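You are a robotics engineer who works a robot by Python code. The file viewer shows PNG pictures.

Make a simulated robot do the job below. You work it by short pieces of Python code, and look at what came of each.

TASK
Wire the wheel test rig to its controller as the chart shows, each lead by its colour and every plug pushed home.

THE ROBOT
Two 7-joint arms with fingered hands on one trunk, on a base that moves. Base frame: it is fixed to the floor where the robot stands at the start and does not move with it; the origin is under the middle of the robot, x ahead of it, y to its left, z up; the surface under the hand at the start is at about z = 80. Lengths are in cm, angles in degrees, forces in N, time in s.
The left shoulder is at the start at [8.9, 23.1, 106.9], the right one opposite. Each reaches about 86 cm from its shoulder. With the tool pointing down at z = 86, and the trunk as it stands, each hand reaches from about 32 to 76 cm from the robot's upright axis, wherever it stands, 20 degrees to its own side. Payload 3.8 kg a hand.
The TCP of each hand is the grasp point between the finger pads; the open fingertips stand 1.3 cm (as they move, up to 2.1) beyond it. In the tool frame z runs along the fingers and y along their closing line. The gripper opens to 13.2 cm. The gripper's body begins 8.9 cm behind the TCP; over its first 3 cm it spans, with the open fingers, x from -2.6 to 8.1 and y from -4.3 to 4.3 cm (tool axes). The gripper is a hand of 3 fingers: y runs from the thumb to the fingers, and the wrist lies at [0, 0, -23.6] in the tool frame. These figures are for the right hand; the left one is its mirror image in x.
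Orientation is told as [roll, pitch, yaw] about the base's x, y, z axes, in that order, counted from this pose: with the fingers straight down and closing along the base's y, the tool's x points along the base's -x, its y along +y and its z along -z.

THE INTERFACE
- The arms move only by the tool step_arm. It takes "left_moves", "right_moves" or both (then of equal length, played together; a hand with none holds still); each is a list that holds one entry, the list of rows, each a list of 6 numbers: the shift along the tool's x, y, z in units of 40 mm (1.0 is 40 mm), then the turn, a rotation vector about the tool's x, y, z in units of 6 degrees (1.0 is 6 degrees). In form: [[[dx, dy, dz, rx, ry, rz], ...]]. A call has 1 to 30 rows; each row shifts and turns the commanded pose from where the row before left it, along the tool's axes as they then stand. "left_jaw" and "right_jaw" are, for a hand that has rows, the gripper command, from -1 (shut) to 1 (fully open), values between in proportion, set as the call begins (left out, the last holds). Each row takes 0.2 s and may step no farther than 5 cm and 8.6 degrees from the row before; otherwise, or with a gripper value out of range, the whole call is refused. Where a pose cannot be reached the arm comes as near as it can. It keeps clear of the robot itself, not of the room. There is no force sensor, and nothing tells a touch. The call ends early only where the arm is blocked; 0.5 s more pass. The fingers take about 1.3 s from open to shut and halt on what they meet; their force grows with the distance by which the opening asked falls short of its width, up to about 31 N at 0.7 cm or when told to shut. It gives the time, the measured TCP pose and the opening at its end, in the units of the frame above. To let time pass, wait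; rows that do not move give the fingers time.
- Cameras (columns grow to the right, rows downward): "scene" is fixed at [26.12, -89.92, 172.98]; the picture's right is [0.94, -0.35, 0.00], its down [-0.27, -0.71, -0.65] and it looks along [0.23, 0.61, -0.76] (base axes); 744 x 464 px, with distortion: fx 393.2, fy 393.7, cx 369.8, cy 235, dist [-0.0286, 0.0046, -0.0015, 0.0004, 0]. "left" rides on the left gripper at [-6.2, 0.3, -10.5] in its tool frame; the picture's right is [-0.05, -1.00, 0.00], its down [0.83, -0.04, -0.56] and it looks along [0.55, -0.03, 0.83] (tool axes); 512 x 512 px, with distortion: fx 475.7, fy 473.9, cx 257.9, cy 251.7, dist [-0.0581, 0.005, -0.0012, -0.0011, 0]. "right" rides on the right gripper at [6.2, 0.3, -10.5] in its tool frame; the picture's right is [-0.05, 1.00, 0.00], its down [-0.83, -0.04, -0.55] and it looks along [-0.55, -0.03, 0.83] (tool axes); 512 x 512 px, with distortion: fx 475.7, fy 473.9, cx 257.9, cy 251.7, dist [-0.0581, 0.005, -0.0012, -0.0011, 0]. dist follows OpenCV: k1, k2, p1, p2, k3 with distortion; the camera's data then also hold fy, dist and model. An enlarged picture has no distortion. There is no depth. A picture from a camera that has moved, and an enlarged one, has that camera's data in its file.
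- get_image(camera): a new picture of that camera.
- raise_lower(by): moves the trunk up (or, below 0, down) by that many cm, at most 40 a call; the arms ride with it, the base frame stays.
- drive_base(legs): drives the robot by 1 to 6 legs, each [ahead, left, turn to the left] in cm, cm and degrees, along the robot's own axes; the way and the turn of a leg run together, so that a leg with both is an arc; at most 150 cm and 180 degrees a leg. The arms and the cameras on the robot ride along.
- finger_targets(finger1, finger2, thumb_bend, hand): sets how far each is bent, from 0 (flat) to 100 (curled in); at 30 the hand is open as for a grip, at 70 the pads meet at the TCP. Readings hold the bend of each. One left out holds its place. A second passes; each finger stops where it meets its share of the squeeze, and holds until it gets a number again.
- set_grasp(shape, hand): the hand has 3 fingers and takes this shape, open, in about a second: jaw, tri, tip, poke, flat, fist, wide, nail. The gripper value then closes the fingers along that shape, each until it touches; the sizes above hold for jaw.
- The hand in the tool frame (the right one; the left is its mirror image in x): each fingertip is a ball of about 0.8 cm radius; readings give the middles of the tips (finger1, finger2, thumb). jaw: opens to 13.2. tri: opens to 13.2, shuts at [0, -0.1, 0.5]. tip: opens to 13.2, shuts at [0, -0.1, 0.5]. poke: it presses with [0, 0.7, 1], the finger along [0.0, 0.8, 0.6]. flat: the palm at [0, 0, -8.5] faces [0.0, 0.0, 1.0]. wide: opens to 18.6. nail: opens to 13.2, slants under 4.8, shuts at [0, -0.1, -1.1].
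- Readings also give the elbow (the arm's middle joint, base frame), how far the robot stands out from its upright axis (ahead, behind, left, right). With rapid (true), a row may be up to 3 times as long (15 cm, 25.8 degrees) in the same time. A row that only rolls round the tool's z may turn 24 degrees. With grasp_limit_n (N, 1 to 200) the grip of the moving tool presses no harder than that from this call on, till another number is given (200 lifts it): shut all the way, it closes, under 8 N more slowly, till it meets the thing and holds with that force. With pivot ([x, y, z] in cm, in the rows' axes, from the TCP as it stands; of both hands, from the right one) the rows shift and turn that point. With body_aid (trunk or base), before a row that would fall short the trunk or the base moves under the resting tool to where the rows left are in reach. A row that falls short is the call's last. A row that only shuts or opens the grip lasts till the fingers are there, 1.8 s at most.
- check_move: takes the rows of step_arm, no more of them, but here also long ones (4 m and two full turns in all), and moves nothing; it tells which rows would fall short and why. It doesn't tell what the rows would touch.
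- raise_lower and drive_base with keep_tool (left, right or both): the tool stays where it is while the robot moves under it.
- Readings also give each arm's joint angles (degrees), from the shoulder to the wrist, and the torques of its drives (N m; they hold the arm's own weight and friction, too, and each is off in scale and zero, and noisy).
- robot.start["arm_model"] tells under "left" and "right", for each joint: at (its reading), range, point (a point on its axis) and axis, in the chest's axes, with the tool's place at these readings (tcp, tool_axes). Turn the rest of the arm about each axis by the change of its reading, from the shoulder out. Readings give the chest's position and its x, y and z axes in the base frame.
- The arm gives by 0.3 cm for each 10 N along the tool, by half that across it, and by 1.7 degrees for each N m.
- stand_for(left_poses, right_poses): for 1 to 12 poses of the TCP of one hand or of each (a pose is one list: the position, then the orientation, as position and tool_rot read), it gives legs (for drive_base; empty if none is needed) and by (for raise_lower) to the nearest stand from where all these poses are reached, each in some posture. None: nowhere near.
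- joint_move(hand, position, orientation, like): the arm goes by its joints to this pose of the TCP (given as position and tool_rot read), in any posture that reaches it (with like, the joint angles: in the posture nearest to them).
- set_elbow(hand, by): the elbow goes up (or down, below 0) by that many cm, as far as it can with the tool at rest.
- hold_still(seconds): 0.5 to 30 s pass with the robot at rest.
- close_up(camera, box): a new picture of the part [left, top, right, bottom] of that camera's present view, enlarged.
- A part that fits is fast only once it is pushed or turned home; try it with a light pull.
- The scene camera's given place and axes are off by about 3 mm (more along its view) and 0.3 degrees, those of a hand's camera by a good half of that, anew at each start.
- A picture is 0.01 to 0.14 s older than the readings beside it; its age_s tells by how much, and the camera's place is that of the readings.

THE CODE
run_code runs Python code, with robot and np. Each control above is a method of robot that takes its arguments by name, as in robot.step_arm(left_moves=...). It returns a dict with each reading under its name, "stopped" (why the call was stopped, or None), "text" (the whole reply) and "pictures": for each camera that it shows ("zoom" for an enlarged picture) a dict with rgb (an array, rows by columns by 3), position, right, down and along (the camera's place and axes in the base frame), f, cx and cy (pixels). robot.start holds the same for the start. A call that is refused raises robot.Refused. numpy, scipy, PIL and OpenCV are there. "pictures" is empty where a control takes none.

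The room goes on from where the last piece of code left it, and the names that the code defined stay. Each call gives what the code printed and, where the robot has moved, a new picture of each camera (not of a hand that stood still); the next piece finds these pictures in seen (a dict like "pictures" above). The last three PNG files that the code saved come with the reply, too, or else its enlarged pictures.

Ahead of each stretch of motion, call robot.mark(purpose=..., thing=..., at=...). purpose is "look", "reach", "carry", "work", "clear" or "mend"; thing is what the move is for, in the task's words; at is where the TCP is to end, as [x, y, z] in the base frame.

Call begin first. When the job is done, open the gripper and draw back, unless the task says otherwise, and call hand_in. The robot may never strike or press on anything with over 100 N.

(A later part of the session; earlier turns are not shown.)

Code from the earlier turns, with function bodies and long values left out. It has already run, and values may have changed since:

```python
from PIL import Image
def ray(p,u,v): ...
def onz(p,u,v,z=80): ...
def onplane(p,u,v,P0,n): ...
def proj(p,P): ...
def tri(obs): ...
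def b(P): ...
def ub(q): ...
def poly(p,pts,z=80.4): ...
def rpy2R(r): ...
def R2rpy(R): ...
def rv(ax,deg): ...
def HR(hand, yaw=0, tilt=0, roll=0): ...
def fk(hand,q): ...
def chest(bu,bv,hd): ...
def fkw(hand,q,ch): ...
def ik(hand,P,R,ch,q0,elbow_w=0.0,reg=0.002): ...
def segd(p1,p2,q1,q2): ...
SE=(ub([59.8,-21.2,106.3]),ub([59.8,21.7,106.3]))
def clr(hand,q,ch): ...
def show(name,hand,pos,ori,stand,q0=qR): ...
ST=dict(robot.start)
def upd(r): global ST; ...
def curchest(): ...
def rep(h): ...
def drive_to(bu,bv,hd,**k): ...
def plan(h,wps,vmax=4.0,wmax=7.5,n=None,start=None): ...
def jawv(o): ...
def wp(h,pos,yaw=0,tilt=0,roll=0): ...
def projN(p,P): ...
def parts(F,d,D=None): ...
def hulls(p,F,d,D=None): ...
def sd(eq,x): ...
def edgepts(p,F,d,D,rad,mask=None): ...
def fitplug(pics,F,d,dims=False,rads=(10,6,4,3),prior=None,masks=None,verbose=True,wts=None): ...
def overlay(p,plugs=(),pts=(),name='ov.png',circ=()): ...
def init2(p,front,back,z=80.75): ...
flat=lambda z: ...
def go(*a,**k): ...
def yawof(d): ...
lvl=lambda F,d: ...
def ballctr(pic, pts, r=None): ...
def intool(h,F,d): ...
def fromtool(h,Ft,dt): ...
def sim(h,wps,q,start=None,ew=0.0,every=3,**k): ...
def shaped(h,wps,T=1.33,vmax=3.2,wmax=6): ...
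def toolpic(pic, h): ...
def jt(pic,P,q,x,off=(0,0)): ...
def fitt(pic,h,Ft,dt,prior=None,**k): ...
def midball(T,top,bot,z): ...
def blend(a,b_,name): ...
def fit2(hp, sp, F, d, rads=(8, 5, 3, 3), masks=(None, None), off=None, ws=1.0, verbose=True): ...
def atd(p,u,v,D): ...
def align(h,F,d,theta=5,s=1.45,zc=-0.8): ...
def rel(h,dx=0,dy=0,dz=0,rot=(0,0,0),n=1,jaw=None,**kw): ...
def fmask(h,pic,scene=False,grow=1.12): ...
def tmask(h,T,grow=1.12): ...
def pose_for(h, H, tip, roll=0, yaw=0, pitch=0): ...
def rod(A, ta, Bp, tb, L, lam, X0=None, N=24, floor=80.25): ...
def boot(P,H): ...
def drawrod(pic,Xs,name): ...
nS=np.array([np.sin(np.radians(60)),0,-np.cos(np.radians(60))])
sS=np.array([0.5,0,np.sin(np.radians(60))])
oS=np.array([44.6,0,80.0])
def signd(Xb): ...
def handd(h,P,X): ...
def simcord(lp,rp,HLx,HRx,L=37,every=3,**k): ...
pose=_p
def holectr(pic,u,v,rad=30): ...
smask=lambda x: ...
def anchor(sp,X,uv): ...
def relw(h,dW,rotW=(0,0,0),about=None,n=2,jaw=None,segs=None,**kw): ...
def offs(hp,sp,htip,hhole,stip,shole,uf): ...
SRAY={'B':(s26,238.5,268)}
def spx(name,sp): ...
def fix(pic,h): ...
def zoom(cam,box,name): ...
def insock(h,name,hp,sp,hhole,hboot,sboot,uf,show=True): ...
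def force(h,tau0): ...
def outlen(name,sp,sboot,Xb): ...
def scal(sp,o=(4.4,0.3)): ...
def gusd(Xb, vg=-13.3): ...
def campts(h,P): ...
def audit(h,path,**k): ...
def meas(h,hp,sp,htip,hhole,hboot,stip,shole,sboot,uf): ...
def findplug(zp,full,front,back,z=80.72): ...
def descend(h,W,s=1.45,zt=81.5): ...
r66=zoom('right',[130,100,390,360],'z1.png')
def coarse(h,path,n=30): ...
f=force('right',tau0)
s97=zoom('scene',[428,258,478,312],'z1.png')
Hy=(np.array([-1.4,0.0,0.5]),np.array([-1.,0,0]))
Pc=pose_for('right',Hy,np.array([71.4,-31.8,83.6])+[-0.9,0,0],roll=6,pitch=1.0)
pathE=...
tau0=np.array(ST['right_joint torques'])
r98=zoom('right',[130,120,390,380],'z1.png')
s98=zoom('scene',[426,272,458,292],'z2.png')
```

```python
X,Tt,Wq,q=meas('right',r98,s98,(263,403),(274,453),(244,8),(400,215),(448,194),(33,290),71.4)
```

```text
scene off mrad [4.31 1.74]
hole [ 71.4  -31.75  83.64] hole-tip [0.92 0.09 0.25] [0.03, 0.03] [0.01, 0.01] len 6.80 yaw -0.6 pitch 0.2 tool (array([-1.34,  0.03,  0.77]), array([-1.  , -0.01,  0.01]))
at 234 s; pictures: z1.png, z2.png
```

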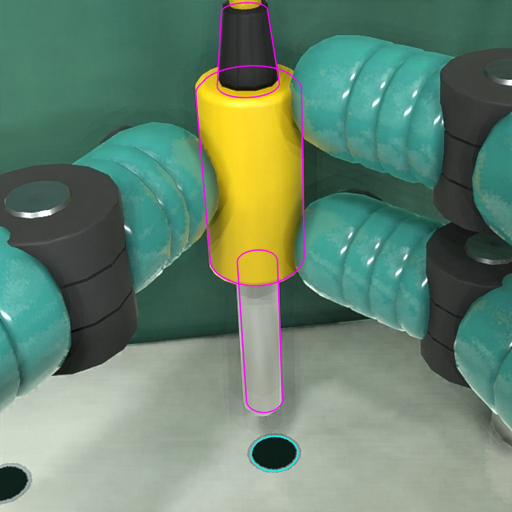

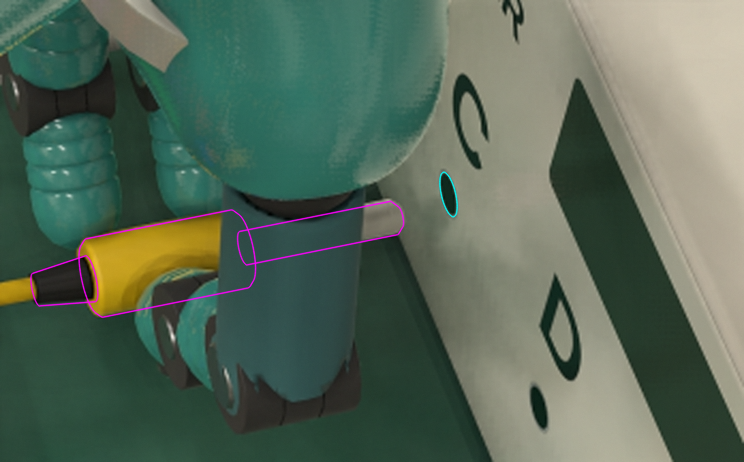

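```python
robot.mark(purpose='work',thing='yellow plug into C',at=ub([69.1,-31.75,84.1]).tolist())
r=relw('right',[1.8,0.09,0.23],segs=[[0.45,0.09,0.23]],n=5)
print(force('right',tau0))
r100=zoom('right',[130,100,390,360],'z1.png')
s100=zoom('scene',[426,272,458,292],'z2.png')
```

```text
right tcp [ 68.01 -31.75  84.3 ] z [ 0.02  0.11 -0.99] x [-1.    0.01 -0.02] open 1.08 q [ 66.  96. -36.  92. -78.  85. 116.] elbow [ 39.7 -44.8 107.9] clr 15.2 t 234.9
   moved [1.8  0.16 0.19] [[1.17, 1.29, 0.52], [-1.2, 1.21, 0.54], [-0.01, -1.42, 0.43]] [10.13, 12.93, 7.72, 0.06, -0.08, -0.27, 0.0]
[1.3 0.1 1.5]
at 235 s; pictures: scene, right, z1.png, z2.png
```

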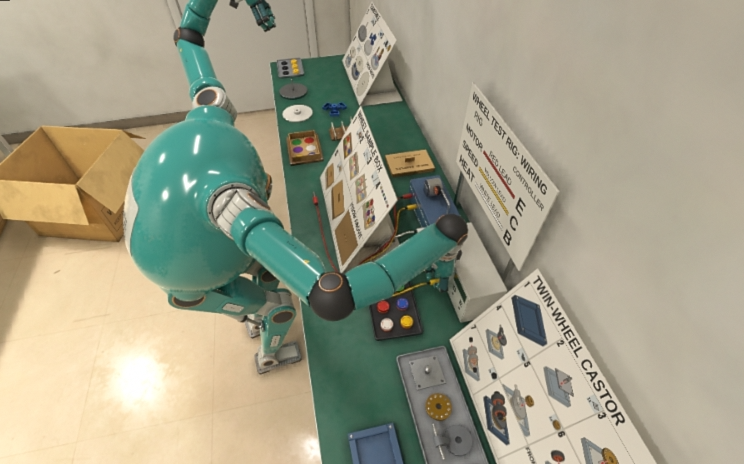

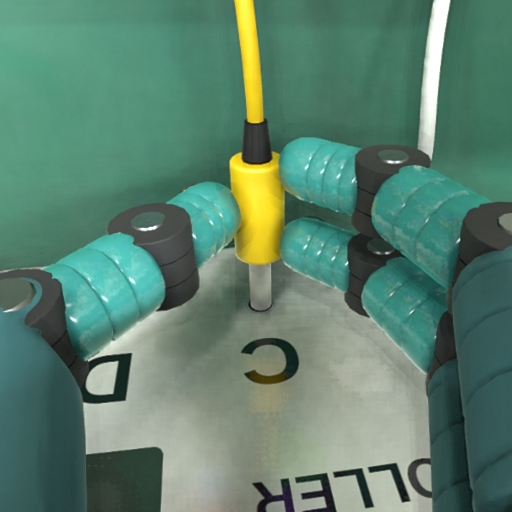

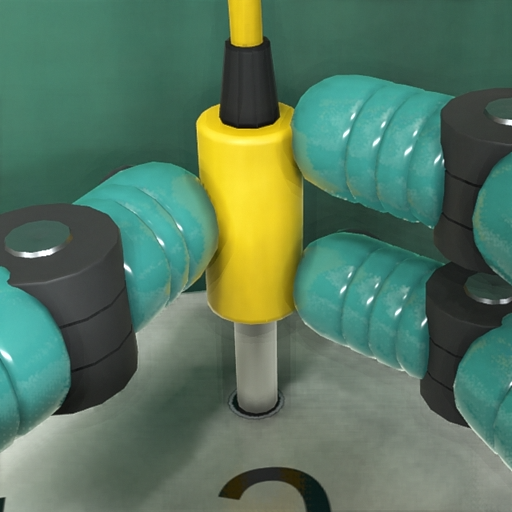

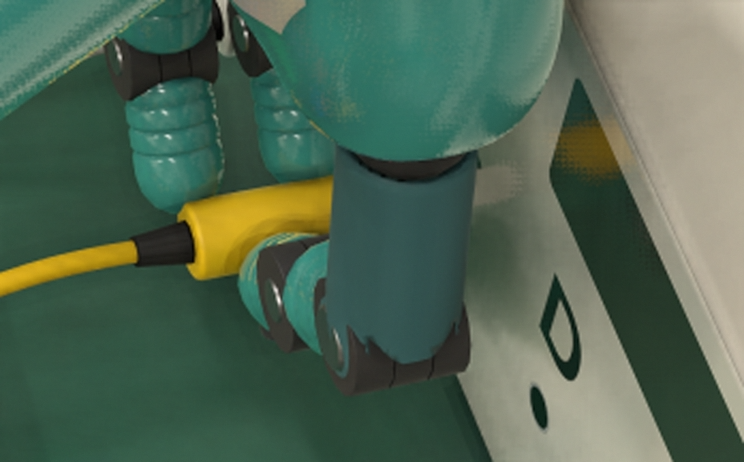

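```python
X,Wq,q=insock('right','C',r100,s100,(257,403),(247,44),(134,253),71.4)
```

```text
scene off mrad [4.23 1.82]
hole [ 71.4  -31.75  83.67] [0.01, 0.01] out 1.95 yaw -2.1 pitch 1.4 tool (array([-1.43, -0.  ,  0.7 ]), array([-1.  , -0.03, -0.01])) hole-tcp [ 3.39 -0.   -0.63]
at 235 s; pictures: z1.png, z2.png
```

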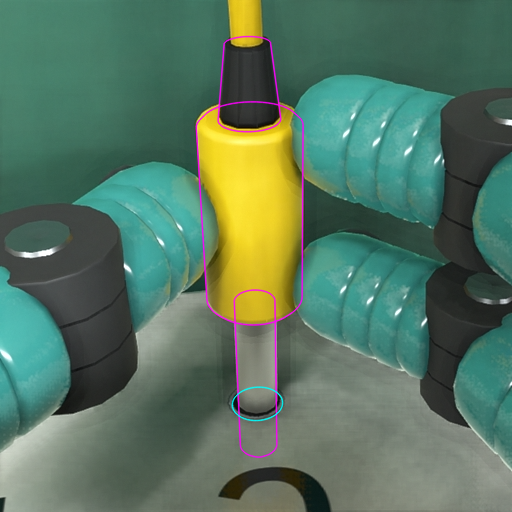

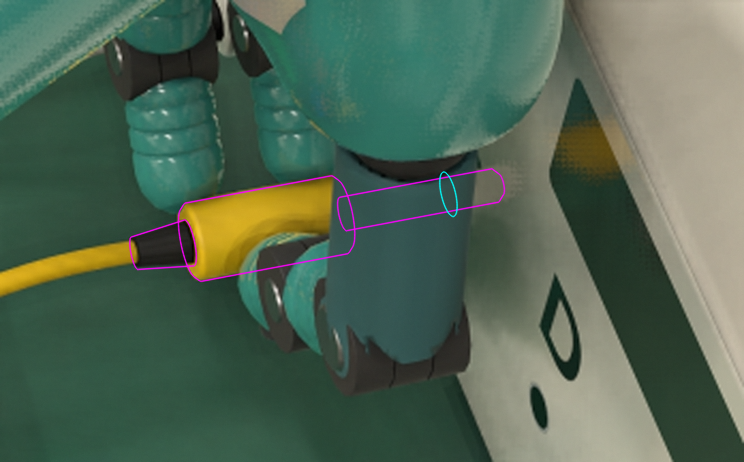

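```python
r=relw('right',[0.95,-0.12,0.04],segs=[[0.1,-0.12,0.04]],n=4,jaw=-1,grasp_limit_n=13)
print(force('right',tau0))
r101=zoom('right',[130,100,390,360],'z1.png')
s101=zoom('scene',[426,272,458,292],'z2.png')
```

```text
right tcp [ 68.8  -31.9   84.34] z [ 0.02  0.11 -0.99] x [-1.    0.01 -0.02] open 1.02 q [ 68.  95. -36.  90. -80.  87. 116.] elbow [ 40.5 -44.9 107.3] clr 15.5 t 236.1
   moved [ 0.79 -0.15  0.04] [[1.15, 1.17, 0.48], [-1.15, 1.1, 0.45], [0.02, -1.27, 0.43]] [11.68, 12.17, 8.36, -0.98, -0.5, -0.77, -0.04]
[ 4.4 -0.1  1.5]
at 236 s; pictures: scene, right, z1.png, z2.png
```

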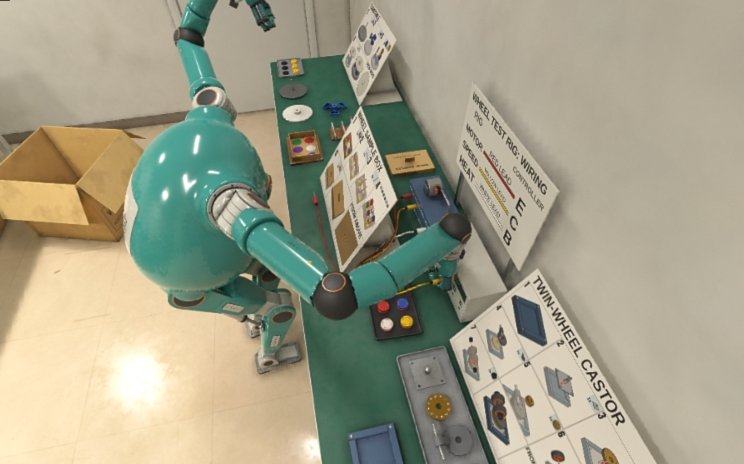

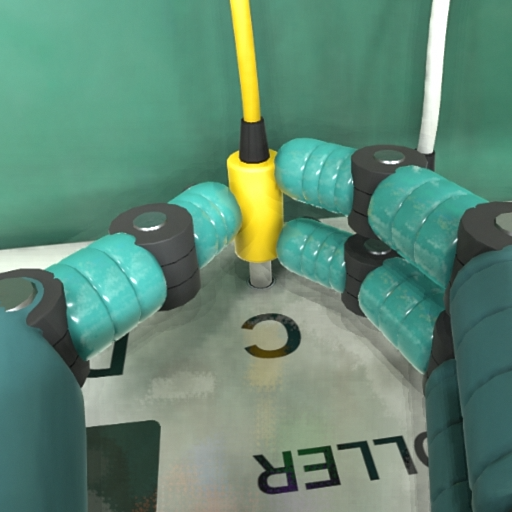

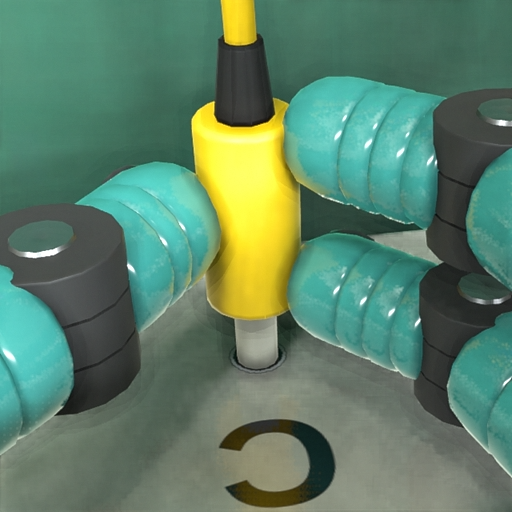

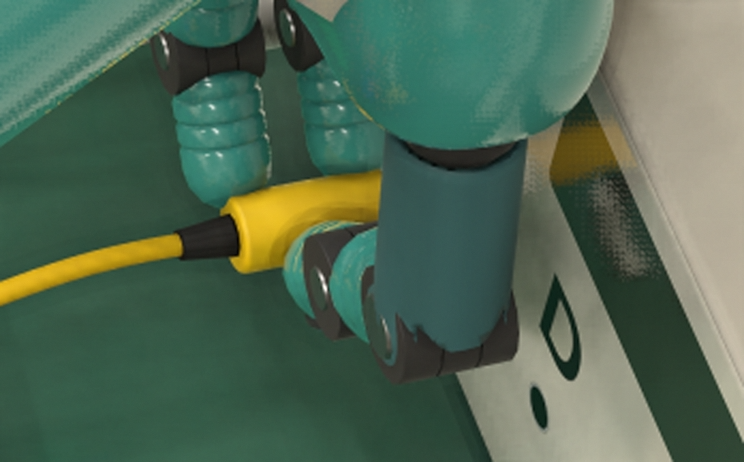

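```python
X,Wq,q=insock('right','C',r101,s101,(258,360),(241,39),(178,246),71.4,show=False)
r=relw('right',[-0.22,0,0],n=2,jaw=jawv(2.0))
r=relw('right',[-0.85,0.05,-0.3],rotW=(0,-4,0),n=2)
tau0=np.array(ST['right_joint torques'])
r102=zoom('right',[130,100,390,360],'z1.png')
s102=zoom('scene',[426,272,458,292],'z2.png')
Image.blend(Image.fromarray(r102['rgb']),Image.fromarray(r66['rgb']),0.5).save('z3.png')
```

```text
scene off mrad [4.01 1.73]
hole [ 71.4  -31.8   83.72] [0.05, 0.05] out 1.25 yaw -0.6 pitch -0.2 tool (array([-1.34,  0.05,  0.65]), array([-1.  , -0.01,  0.02])) hole-tcp [ 2.6   0.1  -0.62]
right tcp [ 68.92 -31.85  84.45] z [ 0.03  0.11 -0.99] x [-1.    0.01 -0.02] open 1.61 q [ 67.  95. -36.  90. -79.  86. 116.] elbow [ 40.  -44.7 107.4] clr 15.6 t 236.9
   moved [0.12 0.06 0.11] [[1.22, 1.54, 0.48], [-1.25, 1.45, 0.47], [0.01, -1.77, 0.36]] [9.64, 11.92, 7.32, -0.16, 0.11, 0.17, -0.03]
right tcp [ 67.93 -31.85  84.13] z [ 0.09  0.11 -0.99] x [-1.    0.01 -0.09] open 1.95 q [ 62. 100. -35.  96. -78.  78. 117.] elbow [ 38.  -45.7 109.4] clr 14.5 t 237.8
   moved [-1.   -0.   -0.32] [[1.22, 1.7, 0.48], [-1.27, 1.84, 0.52], [0.0, -1.85, 0.47]] [9.13, 12.52, 7.42, -0.74, 0.12, 0.17, -0.06]
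at 238 s; pictures: scene, right, z1.png, z2.png, z3.png
```

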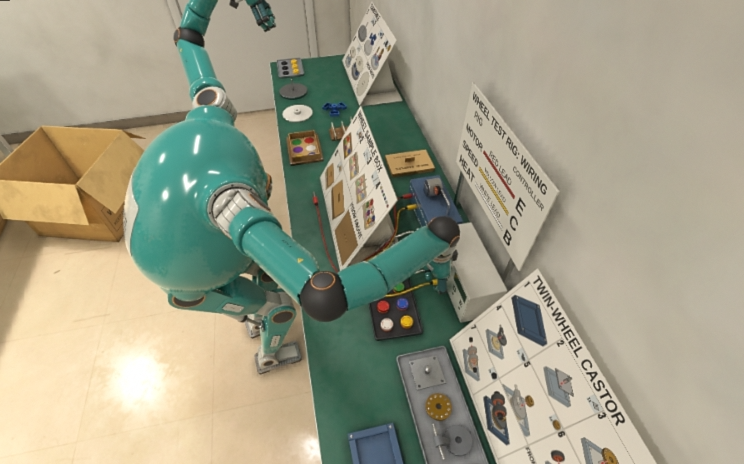

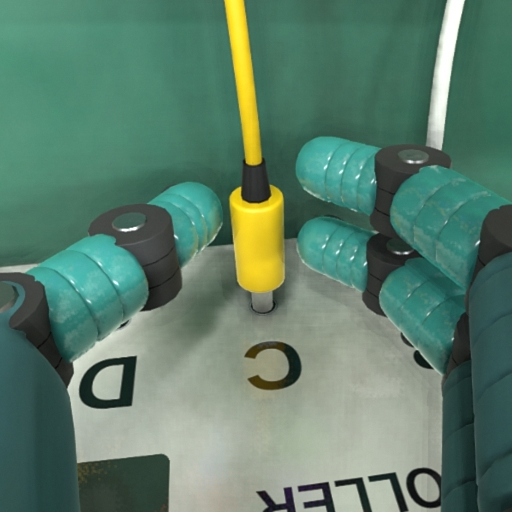

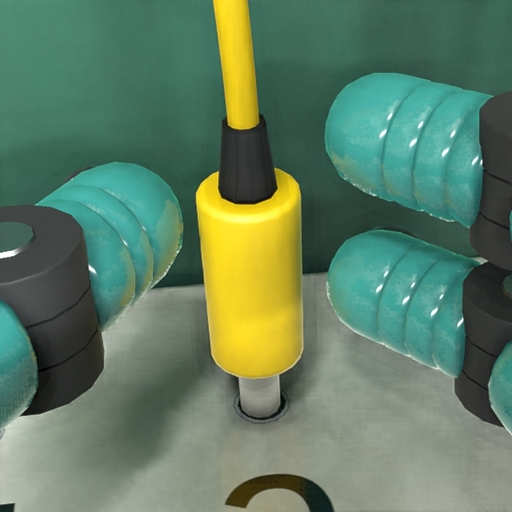

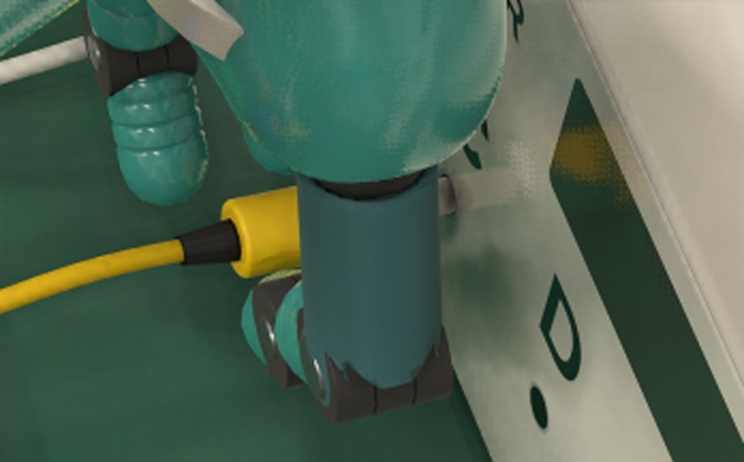

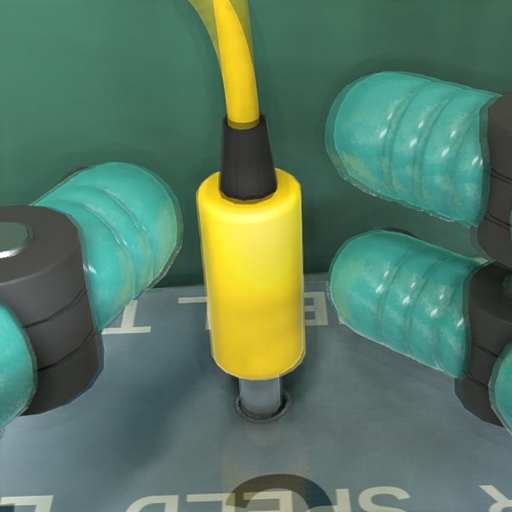

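```python
X,Wq,q=insock('right','C',r102,s102,(261,405),(244,122),(179,251),71.4,show=False)
F_,d_=intool('right',*Wq);print('axis at tcp',F_-d_*F_[0]/d_[0])
```

```text
scene off mrad [3.64 1.61]
hole [ 71.4  -31.87  83.81] [0.01, 0.01] out 1.19 yaw 0.1 pitch 0.3 tool (array([-2.25, -0.06,  0.52]), array([-1.  ,  0.  ,  0.08])) hole-tcp [ 3.47 -0.03 -0.32]
axis at tcp [ 0.   -0.07  0.34]
at 238 s; pictures: none, as the robot has not moved
```

```python
r=relw('right',[0.06,-0.03,0.0],n=4,jaw=-1,grasp_limit_n=25)
print(force('right',tau0))
r=relw('right',[1.4,-0.03,0.0],n=4)
print(force('right',tau0))
r103=zoom('right',[130,100,390,360],'z1.png'); s103=zoom('scene',[426,272,458,292],'z2.png')
```

```text
right tcp [ 67.97 -31.84  84.15] z [ 0.09  0.11 -0.99] x [-1.    0.01 -0.09] open 0.87 q [ 62. 100. -35.  96. -78.  78. 117.] elbow [ 38.3 -45.7 109.6] clr 14.5 t 239.3
   moved [0.04 0.   0.02] [[1.16, 0.83, 0.46], [-1.15, 1.07, 0.45], [0.01, -1.39, 0.34]] [8.77, 13.43, 7.92, -0.79, -0.28, -0.33, -0.05]
[ 2.3 -0.8  0.1]
right tcp [ 68.94 -31.91  84.03] z [ 0.08  0.11 -0.99] x [-1.    0.   -0.08] open 0.86 q [ 64.  98. -35.  93. -80.  81. 116.] elbow [ 39.4 -45.5 108.2] clr 14.9 t 240.4
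   moved [ 0.98 -0.07 -0.12] [[1.16, 0.83, 0.46], [-1.15, 1.07, 0.45], [0.01, -1.39, 0.34]] [12.58, 12.81, 9.69, -2.37, -1.32, -1.81, -0.04]
[10.3 -1.2  1. ]
at 240 s; pictures: scene, right, z1.png, z2.png
```

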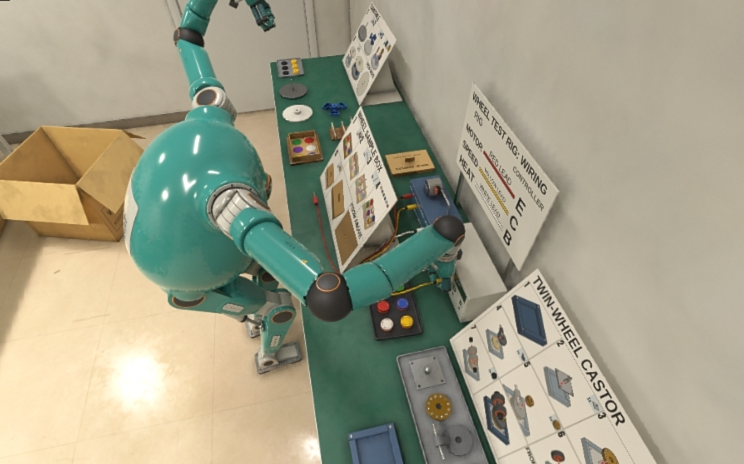

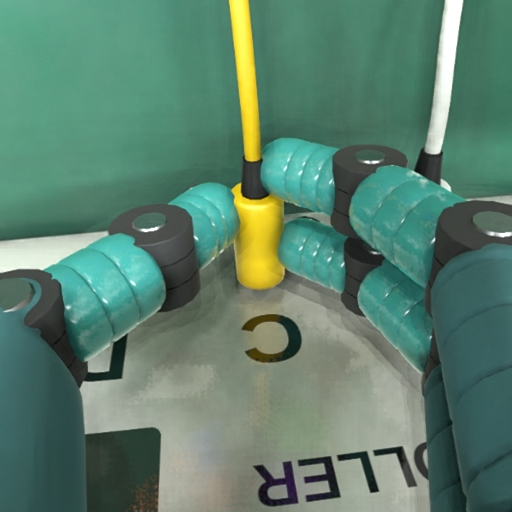

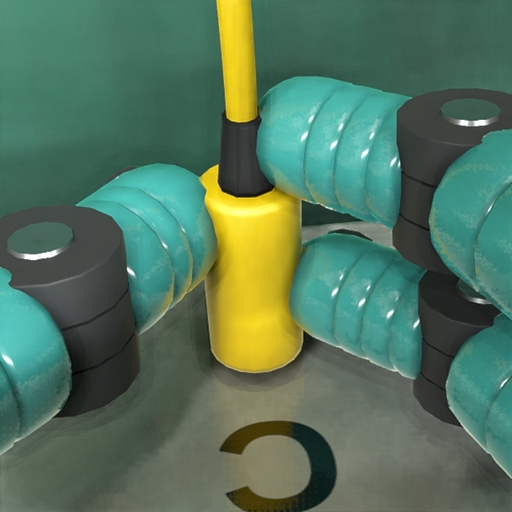

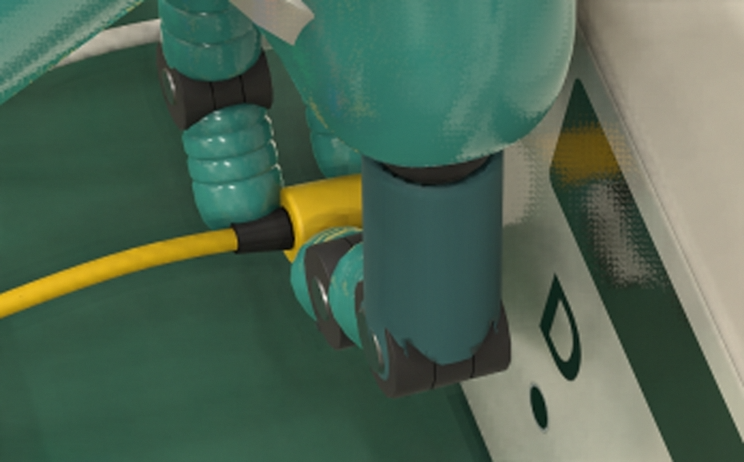

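```python
outlen('C',s103,(234,239),[71.4,-31.8,83.7])
r=relw('right',[0.65,0.02,0.0],n=3)
print(force('right',tau0))
r104=zoom('right',[130,100,390,360],'z1.png'); s104=zoom('scene',[426,272,458,292],'z2.png')
```

```text
C out 0.18 side res 0.01
right tcp [ 69.24 -31.7   84.03] z [ 0.08  0.11 -0.99] x [-1.    0.   -0.08] open 0.86 q [ 65.  96. -35.  92. -80.  82. 116.] elbow [ 39.5 -45.1 108. ] clr 15.0 t 241.1
   moved [0.3  0.22 0.  ] [[1.16, 0.83, 0.46], [-1.15, 1.07, 0.45], [0.01, -1.39, 0.34]] [13.82, 11.99, 10.3, -3.05, -1.83, -3.29, -0.01]
[17.  -0.3 -0.7]
at 241 s; pictures: scene, z1.png, z2.png
```

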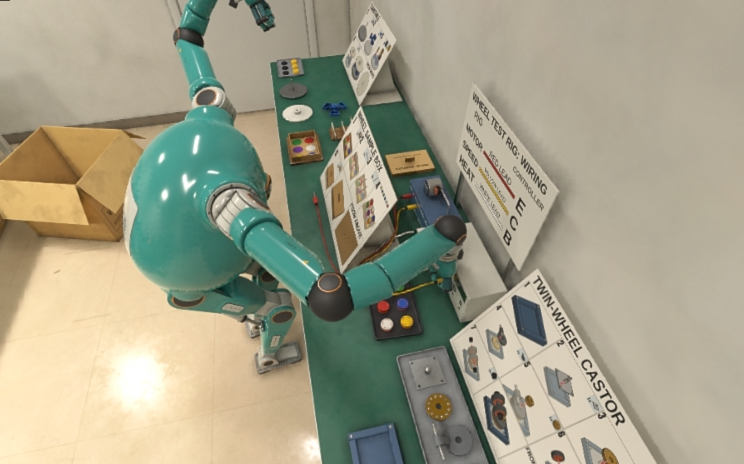

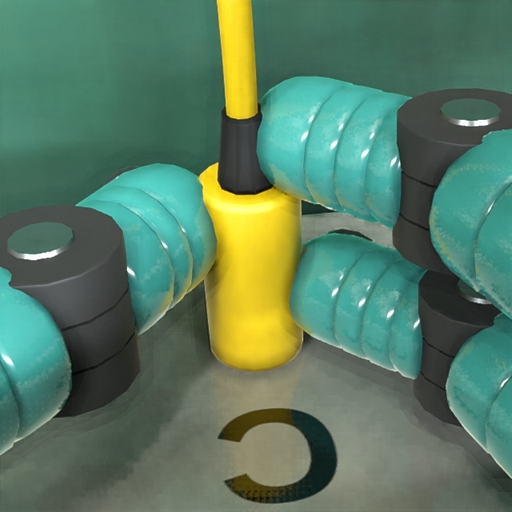

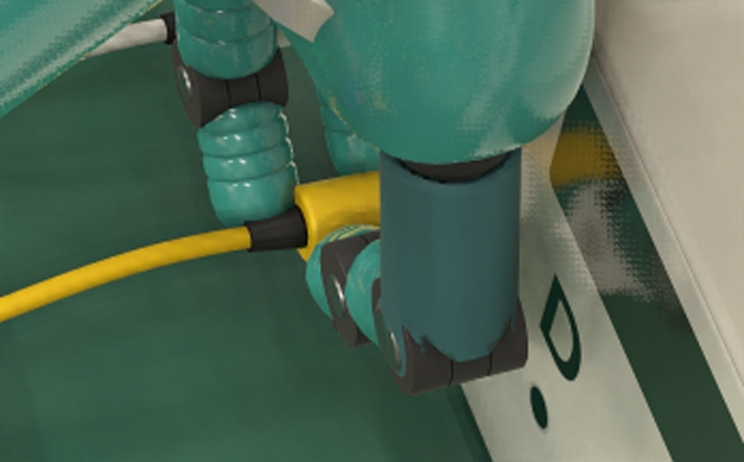

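```python
outlen('C',s104,(248,237),[71.4,-31.8,83.7])
r=relw('right',[0.15,0,0.0],n=1)
print(force('right',tau0))
s105=zoom('scene',[426,272,458,292],'z1.png')
r=relw('right',[-1.15,0,0.0],n=4)
print(force('right',tau0))
r106=zoom('right',[130,100,390,360],'z2.png'); s106=zoom('scene',[426,272,458,292],'z3.png')
```

```text
C out -0.08 side res 0.03
right tcp [ 69.26 -31.7   84.04] z [ 0.08  0.11 -0.99] x [-1.    0.   -0.08] open 0.86 q [ 65.  96. -36.  92. -80.  82. 116.] elbow [ 39.4 -45.1 107.7] clr 15.0 t 241.4
   moved [ 0.02 -0.01  0.01] [[1.16, 0.83, 0.46], [-1.15, 1.07, 0.45], [0.01, -1.39, 0.34]] [14.83, 13.1, 11.11, -3.81, -2.41, -3.76, -0.08]
[19.7 -1.8  0.8]
right tcp [ 69.14 -31.82  83.98] z [ 0.09  0.11 -0.99] x [-1.    0.   -0.09] open 0.86 q [ 64.  98. -35.  93. -80.  80. 116.] elbow [ 39.2 -45.3 108.3] clr 15.0 t 242.4
   moved [-0.12 -0.12 -0.06] [[1.16, 0.83, 0.46], [-1.15, 1.07, 0.45], [0.01, -1.39, 0.34]] [9.02, 13.71, 7.78, -0.84, -0.45, 0.03, -0.07]
[ 1.3 -1.9  0.7]
at 242 s; pictures: scene, z1.png, z2.png, z3.png
```

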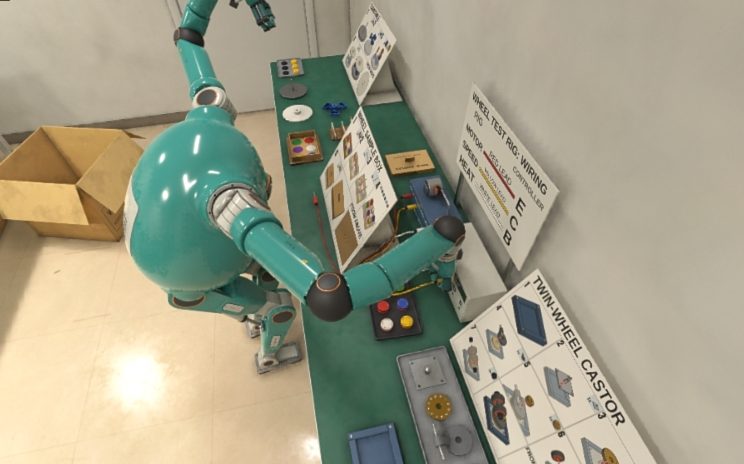

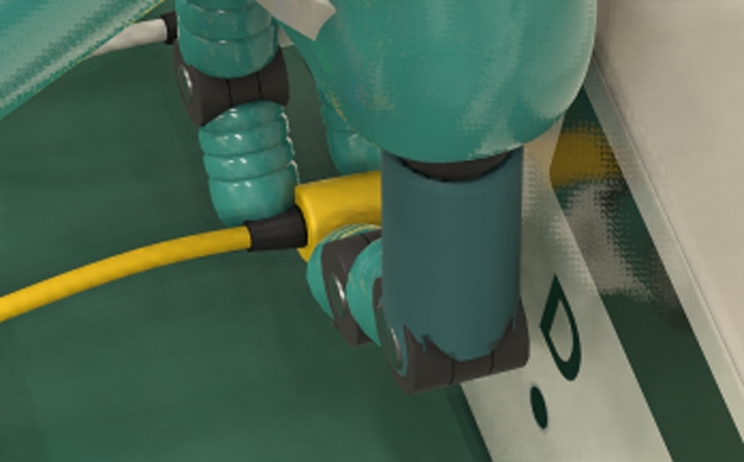

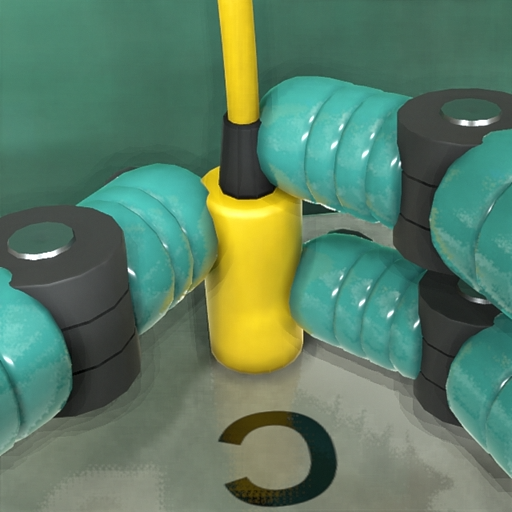

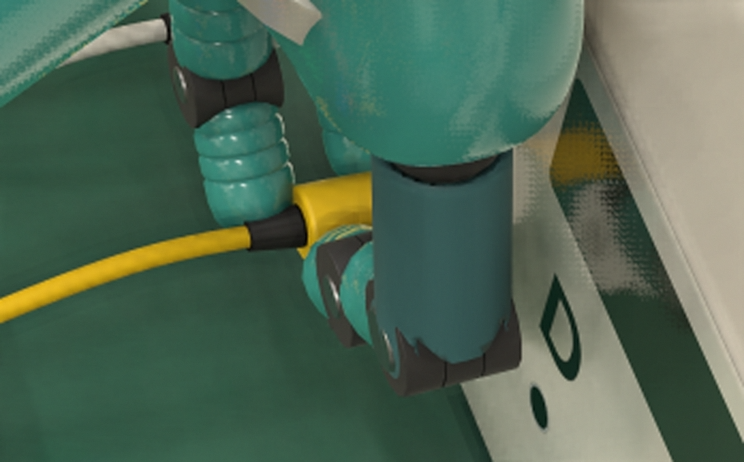

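```python
r=relw('right',[-0.25,0,0.0],n=1)
print(force('right',tau0))
s107=zoom('scene',[426,272,458,292],'z1.png')
s108=zoom('scene',[292,182,340,222],'z2.png')
```

```text
right tcp [ 69.09 -31.82  84.  ] z [ 0.1   0.11 -0.99] x [-1.    0.01 -0.1 ] open 0.84 q [ 64.  98. -35.  94. -80.  80. 117.] elbow [ 39.1 -45.2 108.4] clr 14.9 t 242.9
   moved [-0.05 -0.01  0.02] [[1.16, 0.83, 0.46], [-1.15, 1.07, 0.45], [0.01, -1.39, 0.34]] [7.41, 13.59, 6.68, 0.47, 0.57, 1.25, 0.02]
[-5.4 -0.7  1. ]
at 243 s; pictures: scene, z1.png, z2.png
```

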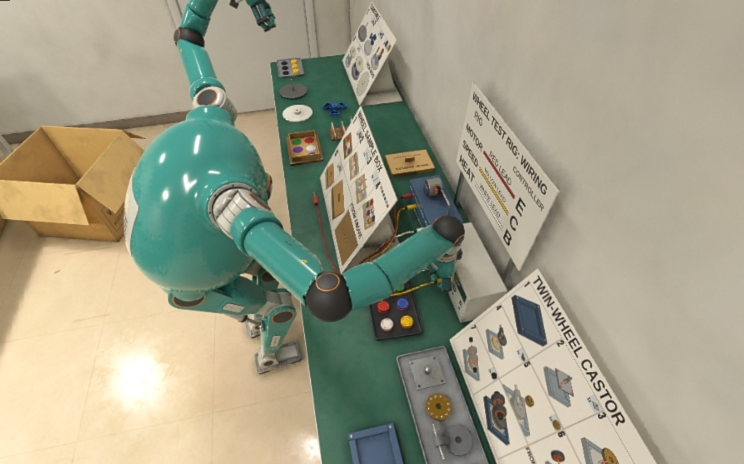

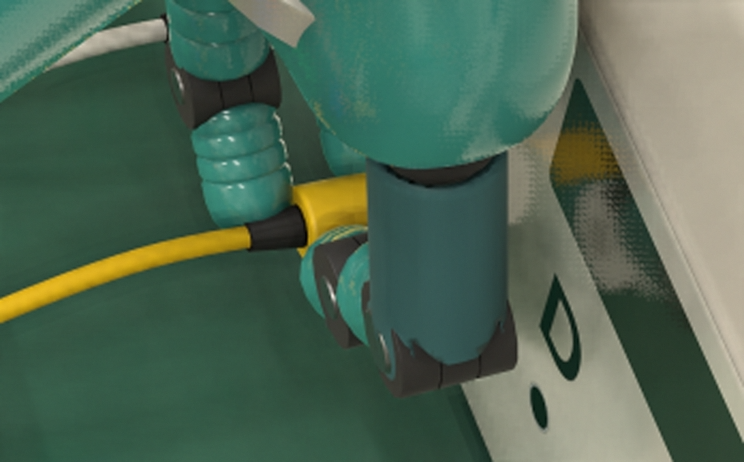

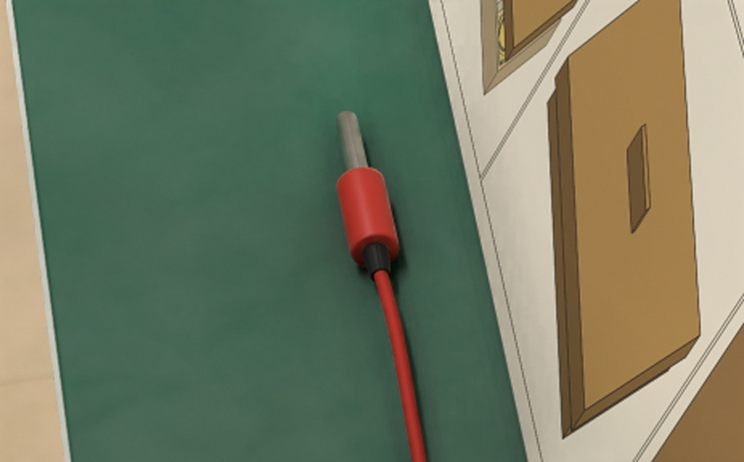

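```python
q=scal(s108)
F=onz(q,360,182,80.72);Rr=onz(q,375,250,80.72);d=(F-Rr);print(b(F),np.linalg.norm(d));d/=np.linalg.norm(d);print(yawof(d));WR=(F,d)
g=b(F-1.5*d);yw=yawof(d);print(g, oS,sS,nS)
def aud2(h,path,ew=0,**k):
    rows,tr=plan(h,path,start=pose(h),**k);qq=np.array(ST[h+'_joint angles']);ch=curchest()
    for i,P in enumerate(tr):
        qq,e=ik(h,*P,ch,qq,ew,0.003);pts=fkw(h,qq,ch)[2]
        hp=np.array([b(P[0]+P[1]@np.array(t)) for t in([0,-4.75,-3.7],[0,-3.1,-1.2],[1.2,4.7,-3.7],[-1.2,4.7,-3.7],[-4.3,0,0.5])])
        print(i,b(P[0]).round(1),'e%.1f'%e,qq.round(),'elb',b(pts[3]).round(),'clr %.1f up %.1f cam %.1f fing %.1f'%(clr(h,qq,ch),segd(pts[1],pts[3],*SE),signd(campts(h,P))[0],signd(hp)[0]))
pathF=[wp('right',[68.6,-31.9,88],0,5,5),wp('right',[62,-33,95],20,3,0),wp('right',[51,-28.5,99],42,0),wp('right',[47.5,-15,98.5],62,0),wp('right',[44,-2,94],80,0),wp('right',[g[0]-0.6,g[1]-2,88.5],yw-2,0),wp('right',[g[0]-0.2,g[1],85],yw,0)]
aud2('right',pathF);print(coarse('right',pathF+[wp('right',[g[0],g[1],81.3],yw,0)]))
```

```text
[40.99 11.49 80.72] 2.890356311494487
90.30939655123909
[41.    9.99 80.72] [44.6  0.  80. ] [0.5  0.   0.87] [ 0.87  0.   -0.5 ]
0 [ 69.  -31.8  85.5] e0.0 [ 65.  99. -34.  94. -79.  82. 117.] elb [ 39. -45. 109.] clr 14.7 up 29.8 cam 10.8 fing 16.3
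1 [ 68.5 -31.9  88.2] e0.0 [ 68. 100. -33.  94. -79.  86. 117.] elb [ 39. -45. 110.] clr 14.2 up 29.8 cam 10.3 fing 14.7
2 [ 66.8 -32.2  91.2] e0.0 [ 69. 103. -32.  96. -76.  90. 111.] elb [ 38. -45. 111.] clr 13.4 up 30.5 cam 10.9 fing 12.0
3 [ 64.1 -32.7  93.6] e0.0 [ 69. 109. -32. 100. -72.  90. 104.] elb [ 36. -46. 114.] clr 12.5 up 31.9 cam 11.6 fing 9.5
4 [ 61.2 -33.   95.5] e0.0 [ 70. 116. -33. 105. -67.  89.  97.] elb [ 33. -45. 117.] clr 12.1 up 33.3 cam 13.2 fing 8.2
5 [ 57.3 -32.3  97.2] e0.0 [ 73. 124. -37. 112. -61.  87.  91.] elb [ 29. -45. 120.] clr 11.6 up 34.7 cam 15.0 fing 6.5
6 [ 53.2 -30.5  98.5] e0.0 [ 77. 130. -38. 119. -57.  88.  87.] elb [ 26. -45. 121.] clr 11.5 up 35.4 cam 16.8 fing 7.0
7 [ 50.9 -28.3  99. ] e0.0 [ 79. 131. -36. 124. -54.  89.  85.] elb [ 26. -44. 121.] clr 11.4 up 35.5 cam 17.2 fing 4.3
8 [ 49.8 -25.1  98.9] e0.0 [ 79. 127. -30. 128. -54.  90.  88.] elb [ 27. -45. 121.] clr 10.7 up 35.1 cam 15.9 fing 2.3
9 [ 48.9 -21.   98.8] e0.0 [ 80. 116. -23. 132. -55.  97.  97.] elb [ 32. -45. 117.] clr 10.9 up 33.3 cam 14.5 fing 3.3
10 [ 47.9 -16.7  98.6] e0.0 [ 91. 100. -25. 135. -57. 105. 109.] elb [ 40. -44. 113.] clr 11.9 up 29.0 cam 14.0 fing 4.3
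11 [ 47.  -12.9  98.2] e0.0 [ 99.  88. -29. 137. -57. 108. 116.] elb [ 45. -41. 111.] clr 12.8 up 24.4 cam 14.0 fing 5.2
12 [46.  -9.3 97.1] e0.0 [103.  79. -33. 139. -59. 108. 121.] elb [ 49. -37. 110.] clr 13.8 up 19.6 cam 13.7 fing 5.3
13 [45.1 -5.7 95.6] e0.0 [106.  70. -38. 139. -62. 107. 125.] elb [ 52. -33. 109.] clr 12.1 up 14.4 cam 13.3 fing 5.3
14 [44.  -2.1 94.1] e0.0 [108.  61. -43. 139. -66. 106. 127.] elb [ 54. -29. 108.] clr 8.6 up 9.5 cam 12.8 fing 5.3
15 [42.7  1.4 92.5] e0.0 [110.  53. -48. 138. -71. 105. 130.] elb [ 56. -24. 107.] clr 5.0 up 5.0 cam 12.9 fing 5.7
16 [41.3  4.9 90.8] e0.0 [111.  45. -52. 136. -75. 104. 132.] elb [ 57. -20. 106.] clr 3.3 up 3.3 cam 13.0 fing 6.0
17 [40.4  7.8 88.7] e0.0 [111.  39. -57. 134. -81. 103. 132.] elb [ 57. -16. 105.] clr 3.3 up 3.3 cam 12.4 fing 5.7
18 [40.6  9.4 86.3] e0.0 [109.  36. -60. 132. -86. 102. 130.] elb [ 57. -15. 104.] clr 4.2 up 4.2 cam 10.9 fing 4.4
19 [40.8 10.  85. ] e0.0 [108.  35. -62. 131. -88. 101. 128.] elb [ 57. -15. 103.] clr 4.9 up 4.9 cam 10.0 fing 3.5
every row is in reach
right fingertips at the last pose, as now bent (base frame): [[40.6, 3.6, 81.0], [40.5, 6.0, 81.0], [42.8, 4.6, 81.2]]
at 243 s; pictures: scene
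```

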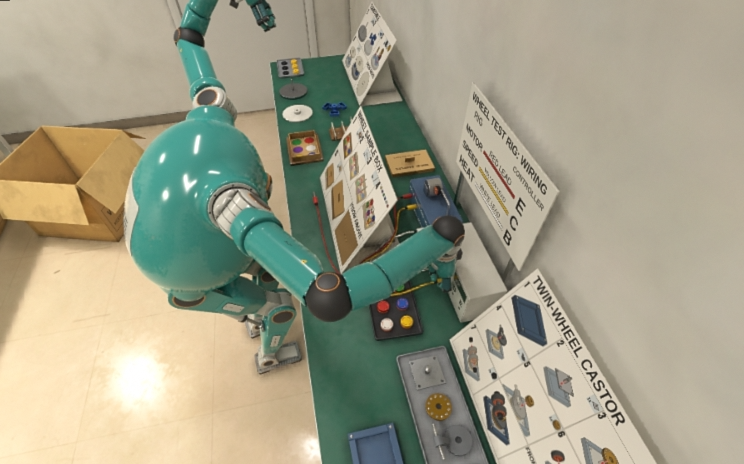

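```python
robot.mark(purpose='clear',thing='yellow plug in C',at=ub([68.6,-31.9,88]).tolist())
r=relw('right',[0.2,0.02,0],n=3,jaw=jawv(2.1))
pathF1=[wp('right',[68.7,-32.1,88],0,5,5),wp('right',[62,-33.5,95],20,3,0),wp('right',[50.5,-29.5,99],42,0),wp('right',[47,-17,98.5],62,0)]
if ST['right_opening']>1.9:
    robot.mark(purpose='reach',thing='red lead, free plug',at=ub([g[0],g[1],81.35]).tolist())
    r=go(right=pathF1)
s109=zoom('scene',[330,240,470,350],'z1.png')
pathF2=[wp('right',[44,-3,94.5],80,0),wp('right',[g[0]-0.6,g[1]-2,88.5],yw-2,0),wp('right',[g[0]-0.2,g[1],85],yw,0),wp('right',[g[0],g[1],81.3],yw,0)]
aud2('right',pathF2)
ch=curchest();qq=np.array(ST['right_joint angles'])
for ew in(0.001,0.002,0.004,0.01):
    q2,e=ik('right',*pose('right'),ch,qq,ew,0.003);print(ew,q2.round(),round(e,2),b(fkw('right',q2,ch)[2][3]).round())
```

```text
right tcp [ 69.14 -31.86  84.02] z [ 0.09  0.11 -0.99] x [-1.    0.01 -0.09] open 2.26 q [ 64.  98. -35.  94. -80.  80. 117.] elbow [ 39.  -45.3 108.2] clr 14.9 t 244.6
   moved [ 0.04 -0.03  0.02] [[1.15, 1.91, 0.52], [-1.19, 1.94, 0.48], [-0.07, -1.95, 0.43]] [8.85, 12.95, 7.54, -0.03, 0.11, -0.01, -0.02]
right tcp [ 46.64 -17.03  98.66] z [ 0.  0. -1.] x [-0.47 -0.88 -0.  ] open 2.25 q [ 83.  98. -13. 136. -55. 108. 109.] elbow [ 40.  -44.4 111.4] clr 13.1 t 247.9
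   err [-0.36 -0.03  0.16] [ 0.18 -0.09  0.1 ]
0 [ 46.5 -15.7  98.4] e0.0 [ 87.  93. -16. 137. -55. 109. 112.] elb [ 42. -43. 111.] clr 13.4 up 27.1 cam 14.7 fing 5.7
1 [ 46.  -12.8  97.7] e0.0 [ 94.  85. -22. 139. -56. 111. 118.] elb [ 46. -40. 109.] clr 13.8 up 23.2 cam 14.3 fing 5.7
2 [45.3 -9.2 96.7] e0.0 [100.  75. -28. 140. -59. 111. 123.] elb [ 50. -36. 108.] clr 14.2 up 18.0 cam 13.9 fing 5.7
3 [44.6 -5.6 95.5] e0.0 [104.  66. -34. 140. -62. 110. 126.] elb [ 53. -32. 107.] clr 10.7 up 12.8 cam 13.4 fing 5.6
4 [43.8 -2.1 94.1] e0.0 [106.  58. -39. 139. -66. 110. 128.] elb [ 55. -28. 107.] clr 7.3 up 8.1 cam 13.0 fing 5.6
5 [42.6  1.5 92.7] e0.0 [108.  50. -44. 138. -71. 109. 131.] elb [ 56. -23. 106.] clr 4.2 up 4.2 cam 13.1 fing 5.9
6 [41.3  4.9 90.9] e0.0 [109.  43. -49. 136. -76. 108. 133.] elb [ 57. -19. 105.] clr 3.5 up 3.5 cam 13.0 fing 6.1
7 [40.4  7.8 88.7] e0.0 [109.  37. -54. 134. -81. 107. 132.] elb [ 57. -16. 103.] clr 4.3 up 4.3 cam 12.4 fing 5.7
8 [40.7  9.9 85.5] e0.0 [107.  34. -59. 131. -88. 105. 129.] elb [ 56. -14. 101.] clr 6.0 up 6.0 cam 10.3 fing 3.8
9 [41.  10.  82.7] e0.0 [104.  34. -62. 131. -93. 103. 127.] elb [ 56. -15. 100.] clr 7.6 up 7.6 cam 8.7 fing 2.2
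10 [41.  10.  81.3] e0.0 [102.  34. -64. 131. -95. 103. 126.] elb [ 56. -15.  99.] clr 8.5 up 8.5 cam 7.9 fing 1.5
0.001 [ 83.  99. -14. 136. -55. 107. 108.] 0.0 [ 40. -44. 112.]
0.002 [ 84.  99. -15. 136. -55. 106. 108.] 0.0 [ 39. -44. 112.]
0.004 [ 88. 101. -20. 137. -54. 104. 107.] 0.0 [ 39. -44. 113.]
0.01 [100. 104. -34. 137. -54. 101. 104.] 0.0 [ 38. -45. 115.]
at 248 s; pictures: scene, right, z1.png
```

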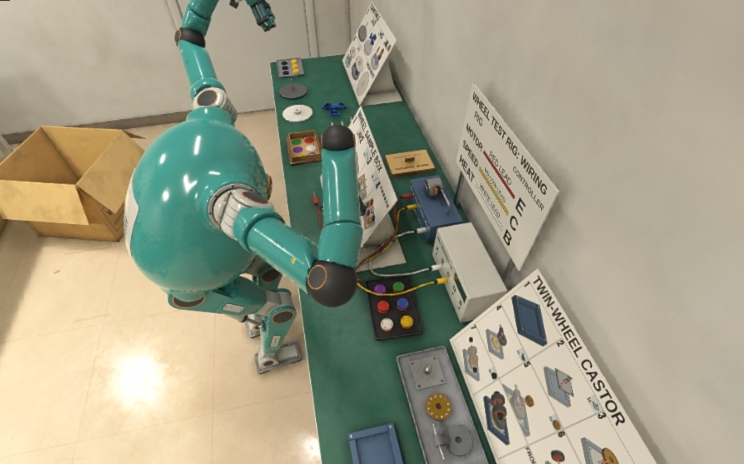

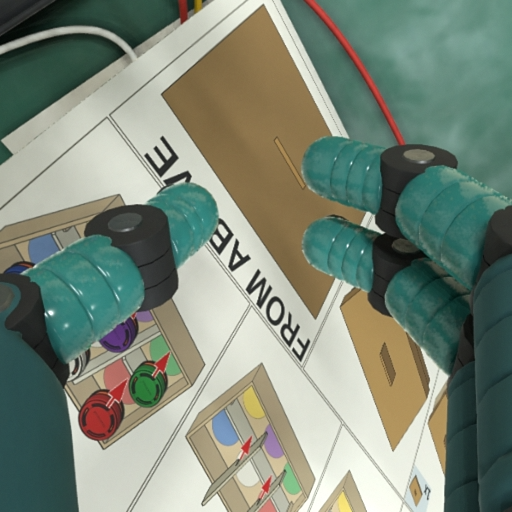

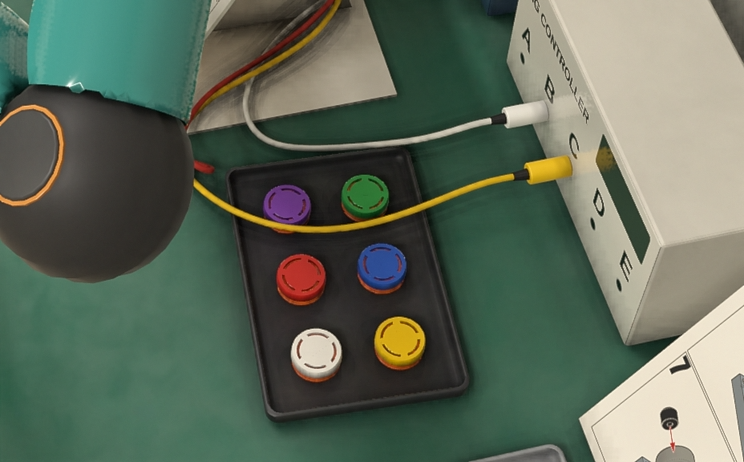

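```python
r=upd(robot.set_elbow(hand='right',by=12));rep('right')
aud2('right',pathF2)
```

```text
right tcp [ 46.67 -17.04  98.61] z [ 0.  0. -1.] x [-0.47 -0.88 -0.01] open 2.25 q [148. 107. -88. 139. -57.  97. 102.] elbow [ 36.2 -44.4 116.7] clr 13.0 t 250.3
0 [ 46.5 -15.7  98.4] e0.0 [148. 105. -88. 140. -57.  95. 103.] elb [ 37. -44. 117.] clr 13.3 up 31.0 cam 14.7 fing 5.6
1 [ 46.  -12.9  97.7] e0.0 [148.  99. -88. 141. -57.  92. 105.] elb [ 40. -42. 119.] clr 13.8 up 29.5 cam 14.3 fing 5.7
2 [45.3 -9.2 96.7] e0.0 [148.  91. -88. 142. -57.  87. 108.] elb [ 43. -39. 120.] clr 14.5 up 27.1 cam 13.9 fing 5.6
3 [44.6 -5.6 95.5] e0.0 [147.  82. -88. 142. -59.  82. 110.] elb [ 46. -35. 121.] clr 15.2 up 24.5 cam 13.4 fing 5.6
4 [43.8 -2.1 94.1] e0.0 [146.  73. -88. 141. -61.  79. 113.] elb [ 48. -31. 122.] clr 16.0 up 21.8 cam 13.0 fing 5.6
5 [42.6  1.5 92.7] e0.0 [145.  64. -88. 139. -64.  75. 118.] elb [ 50. -27. 123.] clr 17.2 up 19.5 cam 13.1 fing 5.9
6 [41.3  4.9 90.9] e0.0 [145.  56. -89. 137. -67.  72. 121.] elb [ 52. -22. 123.] clr 17.8 up 18.1 cam 13.0 fing 6.1
7 [40.4  7.8 88.7] e0.0 [143.  48. -90. 134. -71.  70. 123.] elb [ 53. -18. 122.] clr 16.5 up 16.9 cam 12.4 fing 5.7
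8 [40.7  9.9 85.5] e0.0 [140.  42. -93. 131. -76.  68. 124.] elb [ 54. -15. 120.] clr 14.3 up 14.8 cam 10.3 fing 3.8
9 [41.  10.  82.7] e0.0 [138.  41. -96. 131. -81.  66. 125.] elb [ 54. -14. 118.] clr 12.4 up 13.0 cam 8.7 fing 2.2
10 [41.  10.  81.3] e0.0 [136.  40. -97. 131. -84.  65. 126.] elb [ 55. -14. 117.] clr 11.5 up 12.0 cam 7.9 fing 1.5
at 250 s; pictures: scene
```

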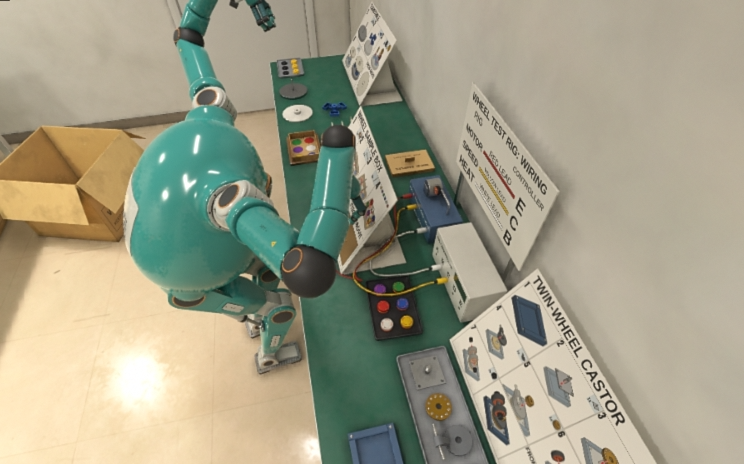

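```python
r=go(right=pathF2[:3],vmax=3.5)
fp=fix(seen['right'],'right')
r110=zoom('right',[130,60,390,320],'z1.png')
s110=zoom('scene',[320,240,400,310],'z2.png')
```

```text
right tcp [40.81  9.88 84.84] z [ 0. -0. -1.] x [ 0.01 -1.    0.  ] open 2.25 q [139.  42. -94. 131. -78.  68. 123.] elbow [ 53.8 -14.4 119.4] clr 13.9 t 253.2
   err [ 0.01 -0.11 -0.16] [-0.2  -0.    0.29]
at 253 s; pictures: scene, right, z1.png, z2.png
```

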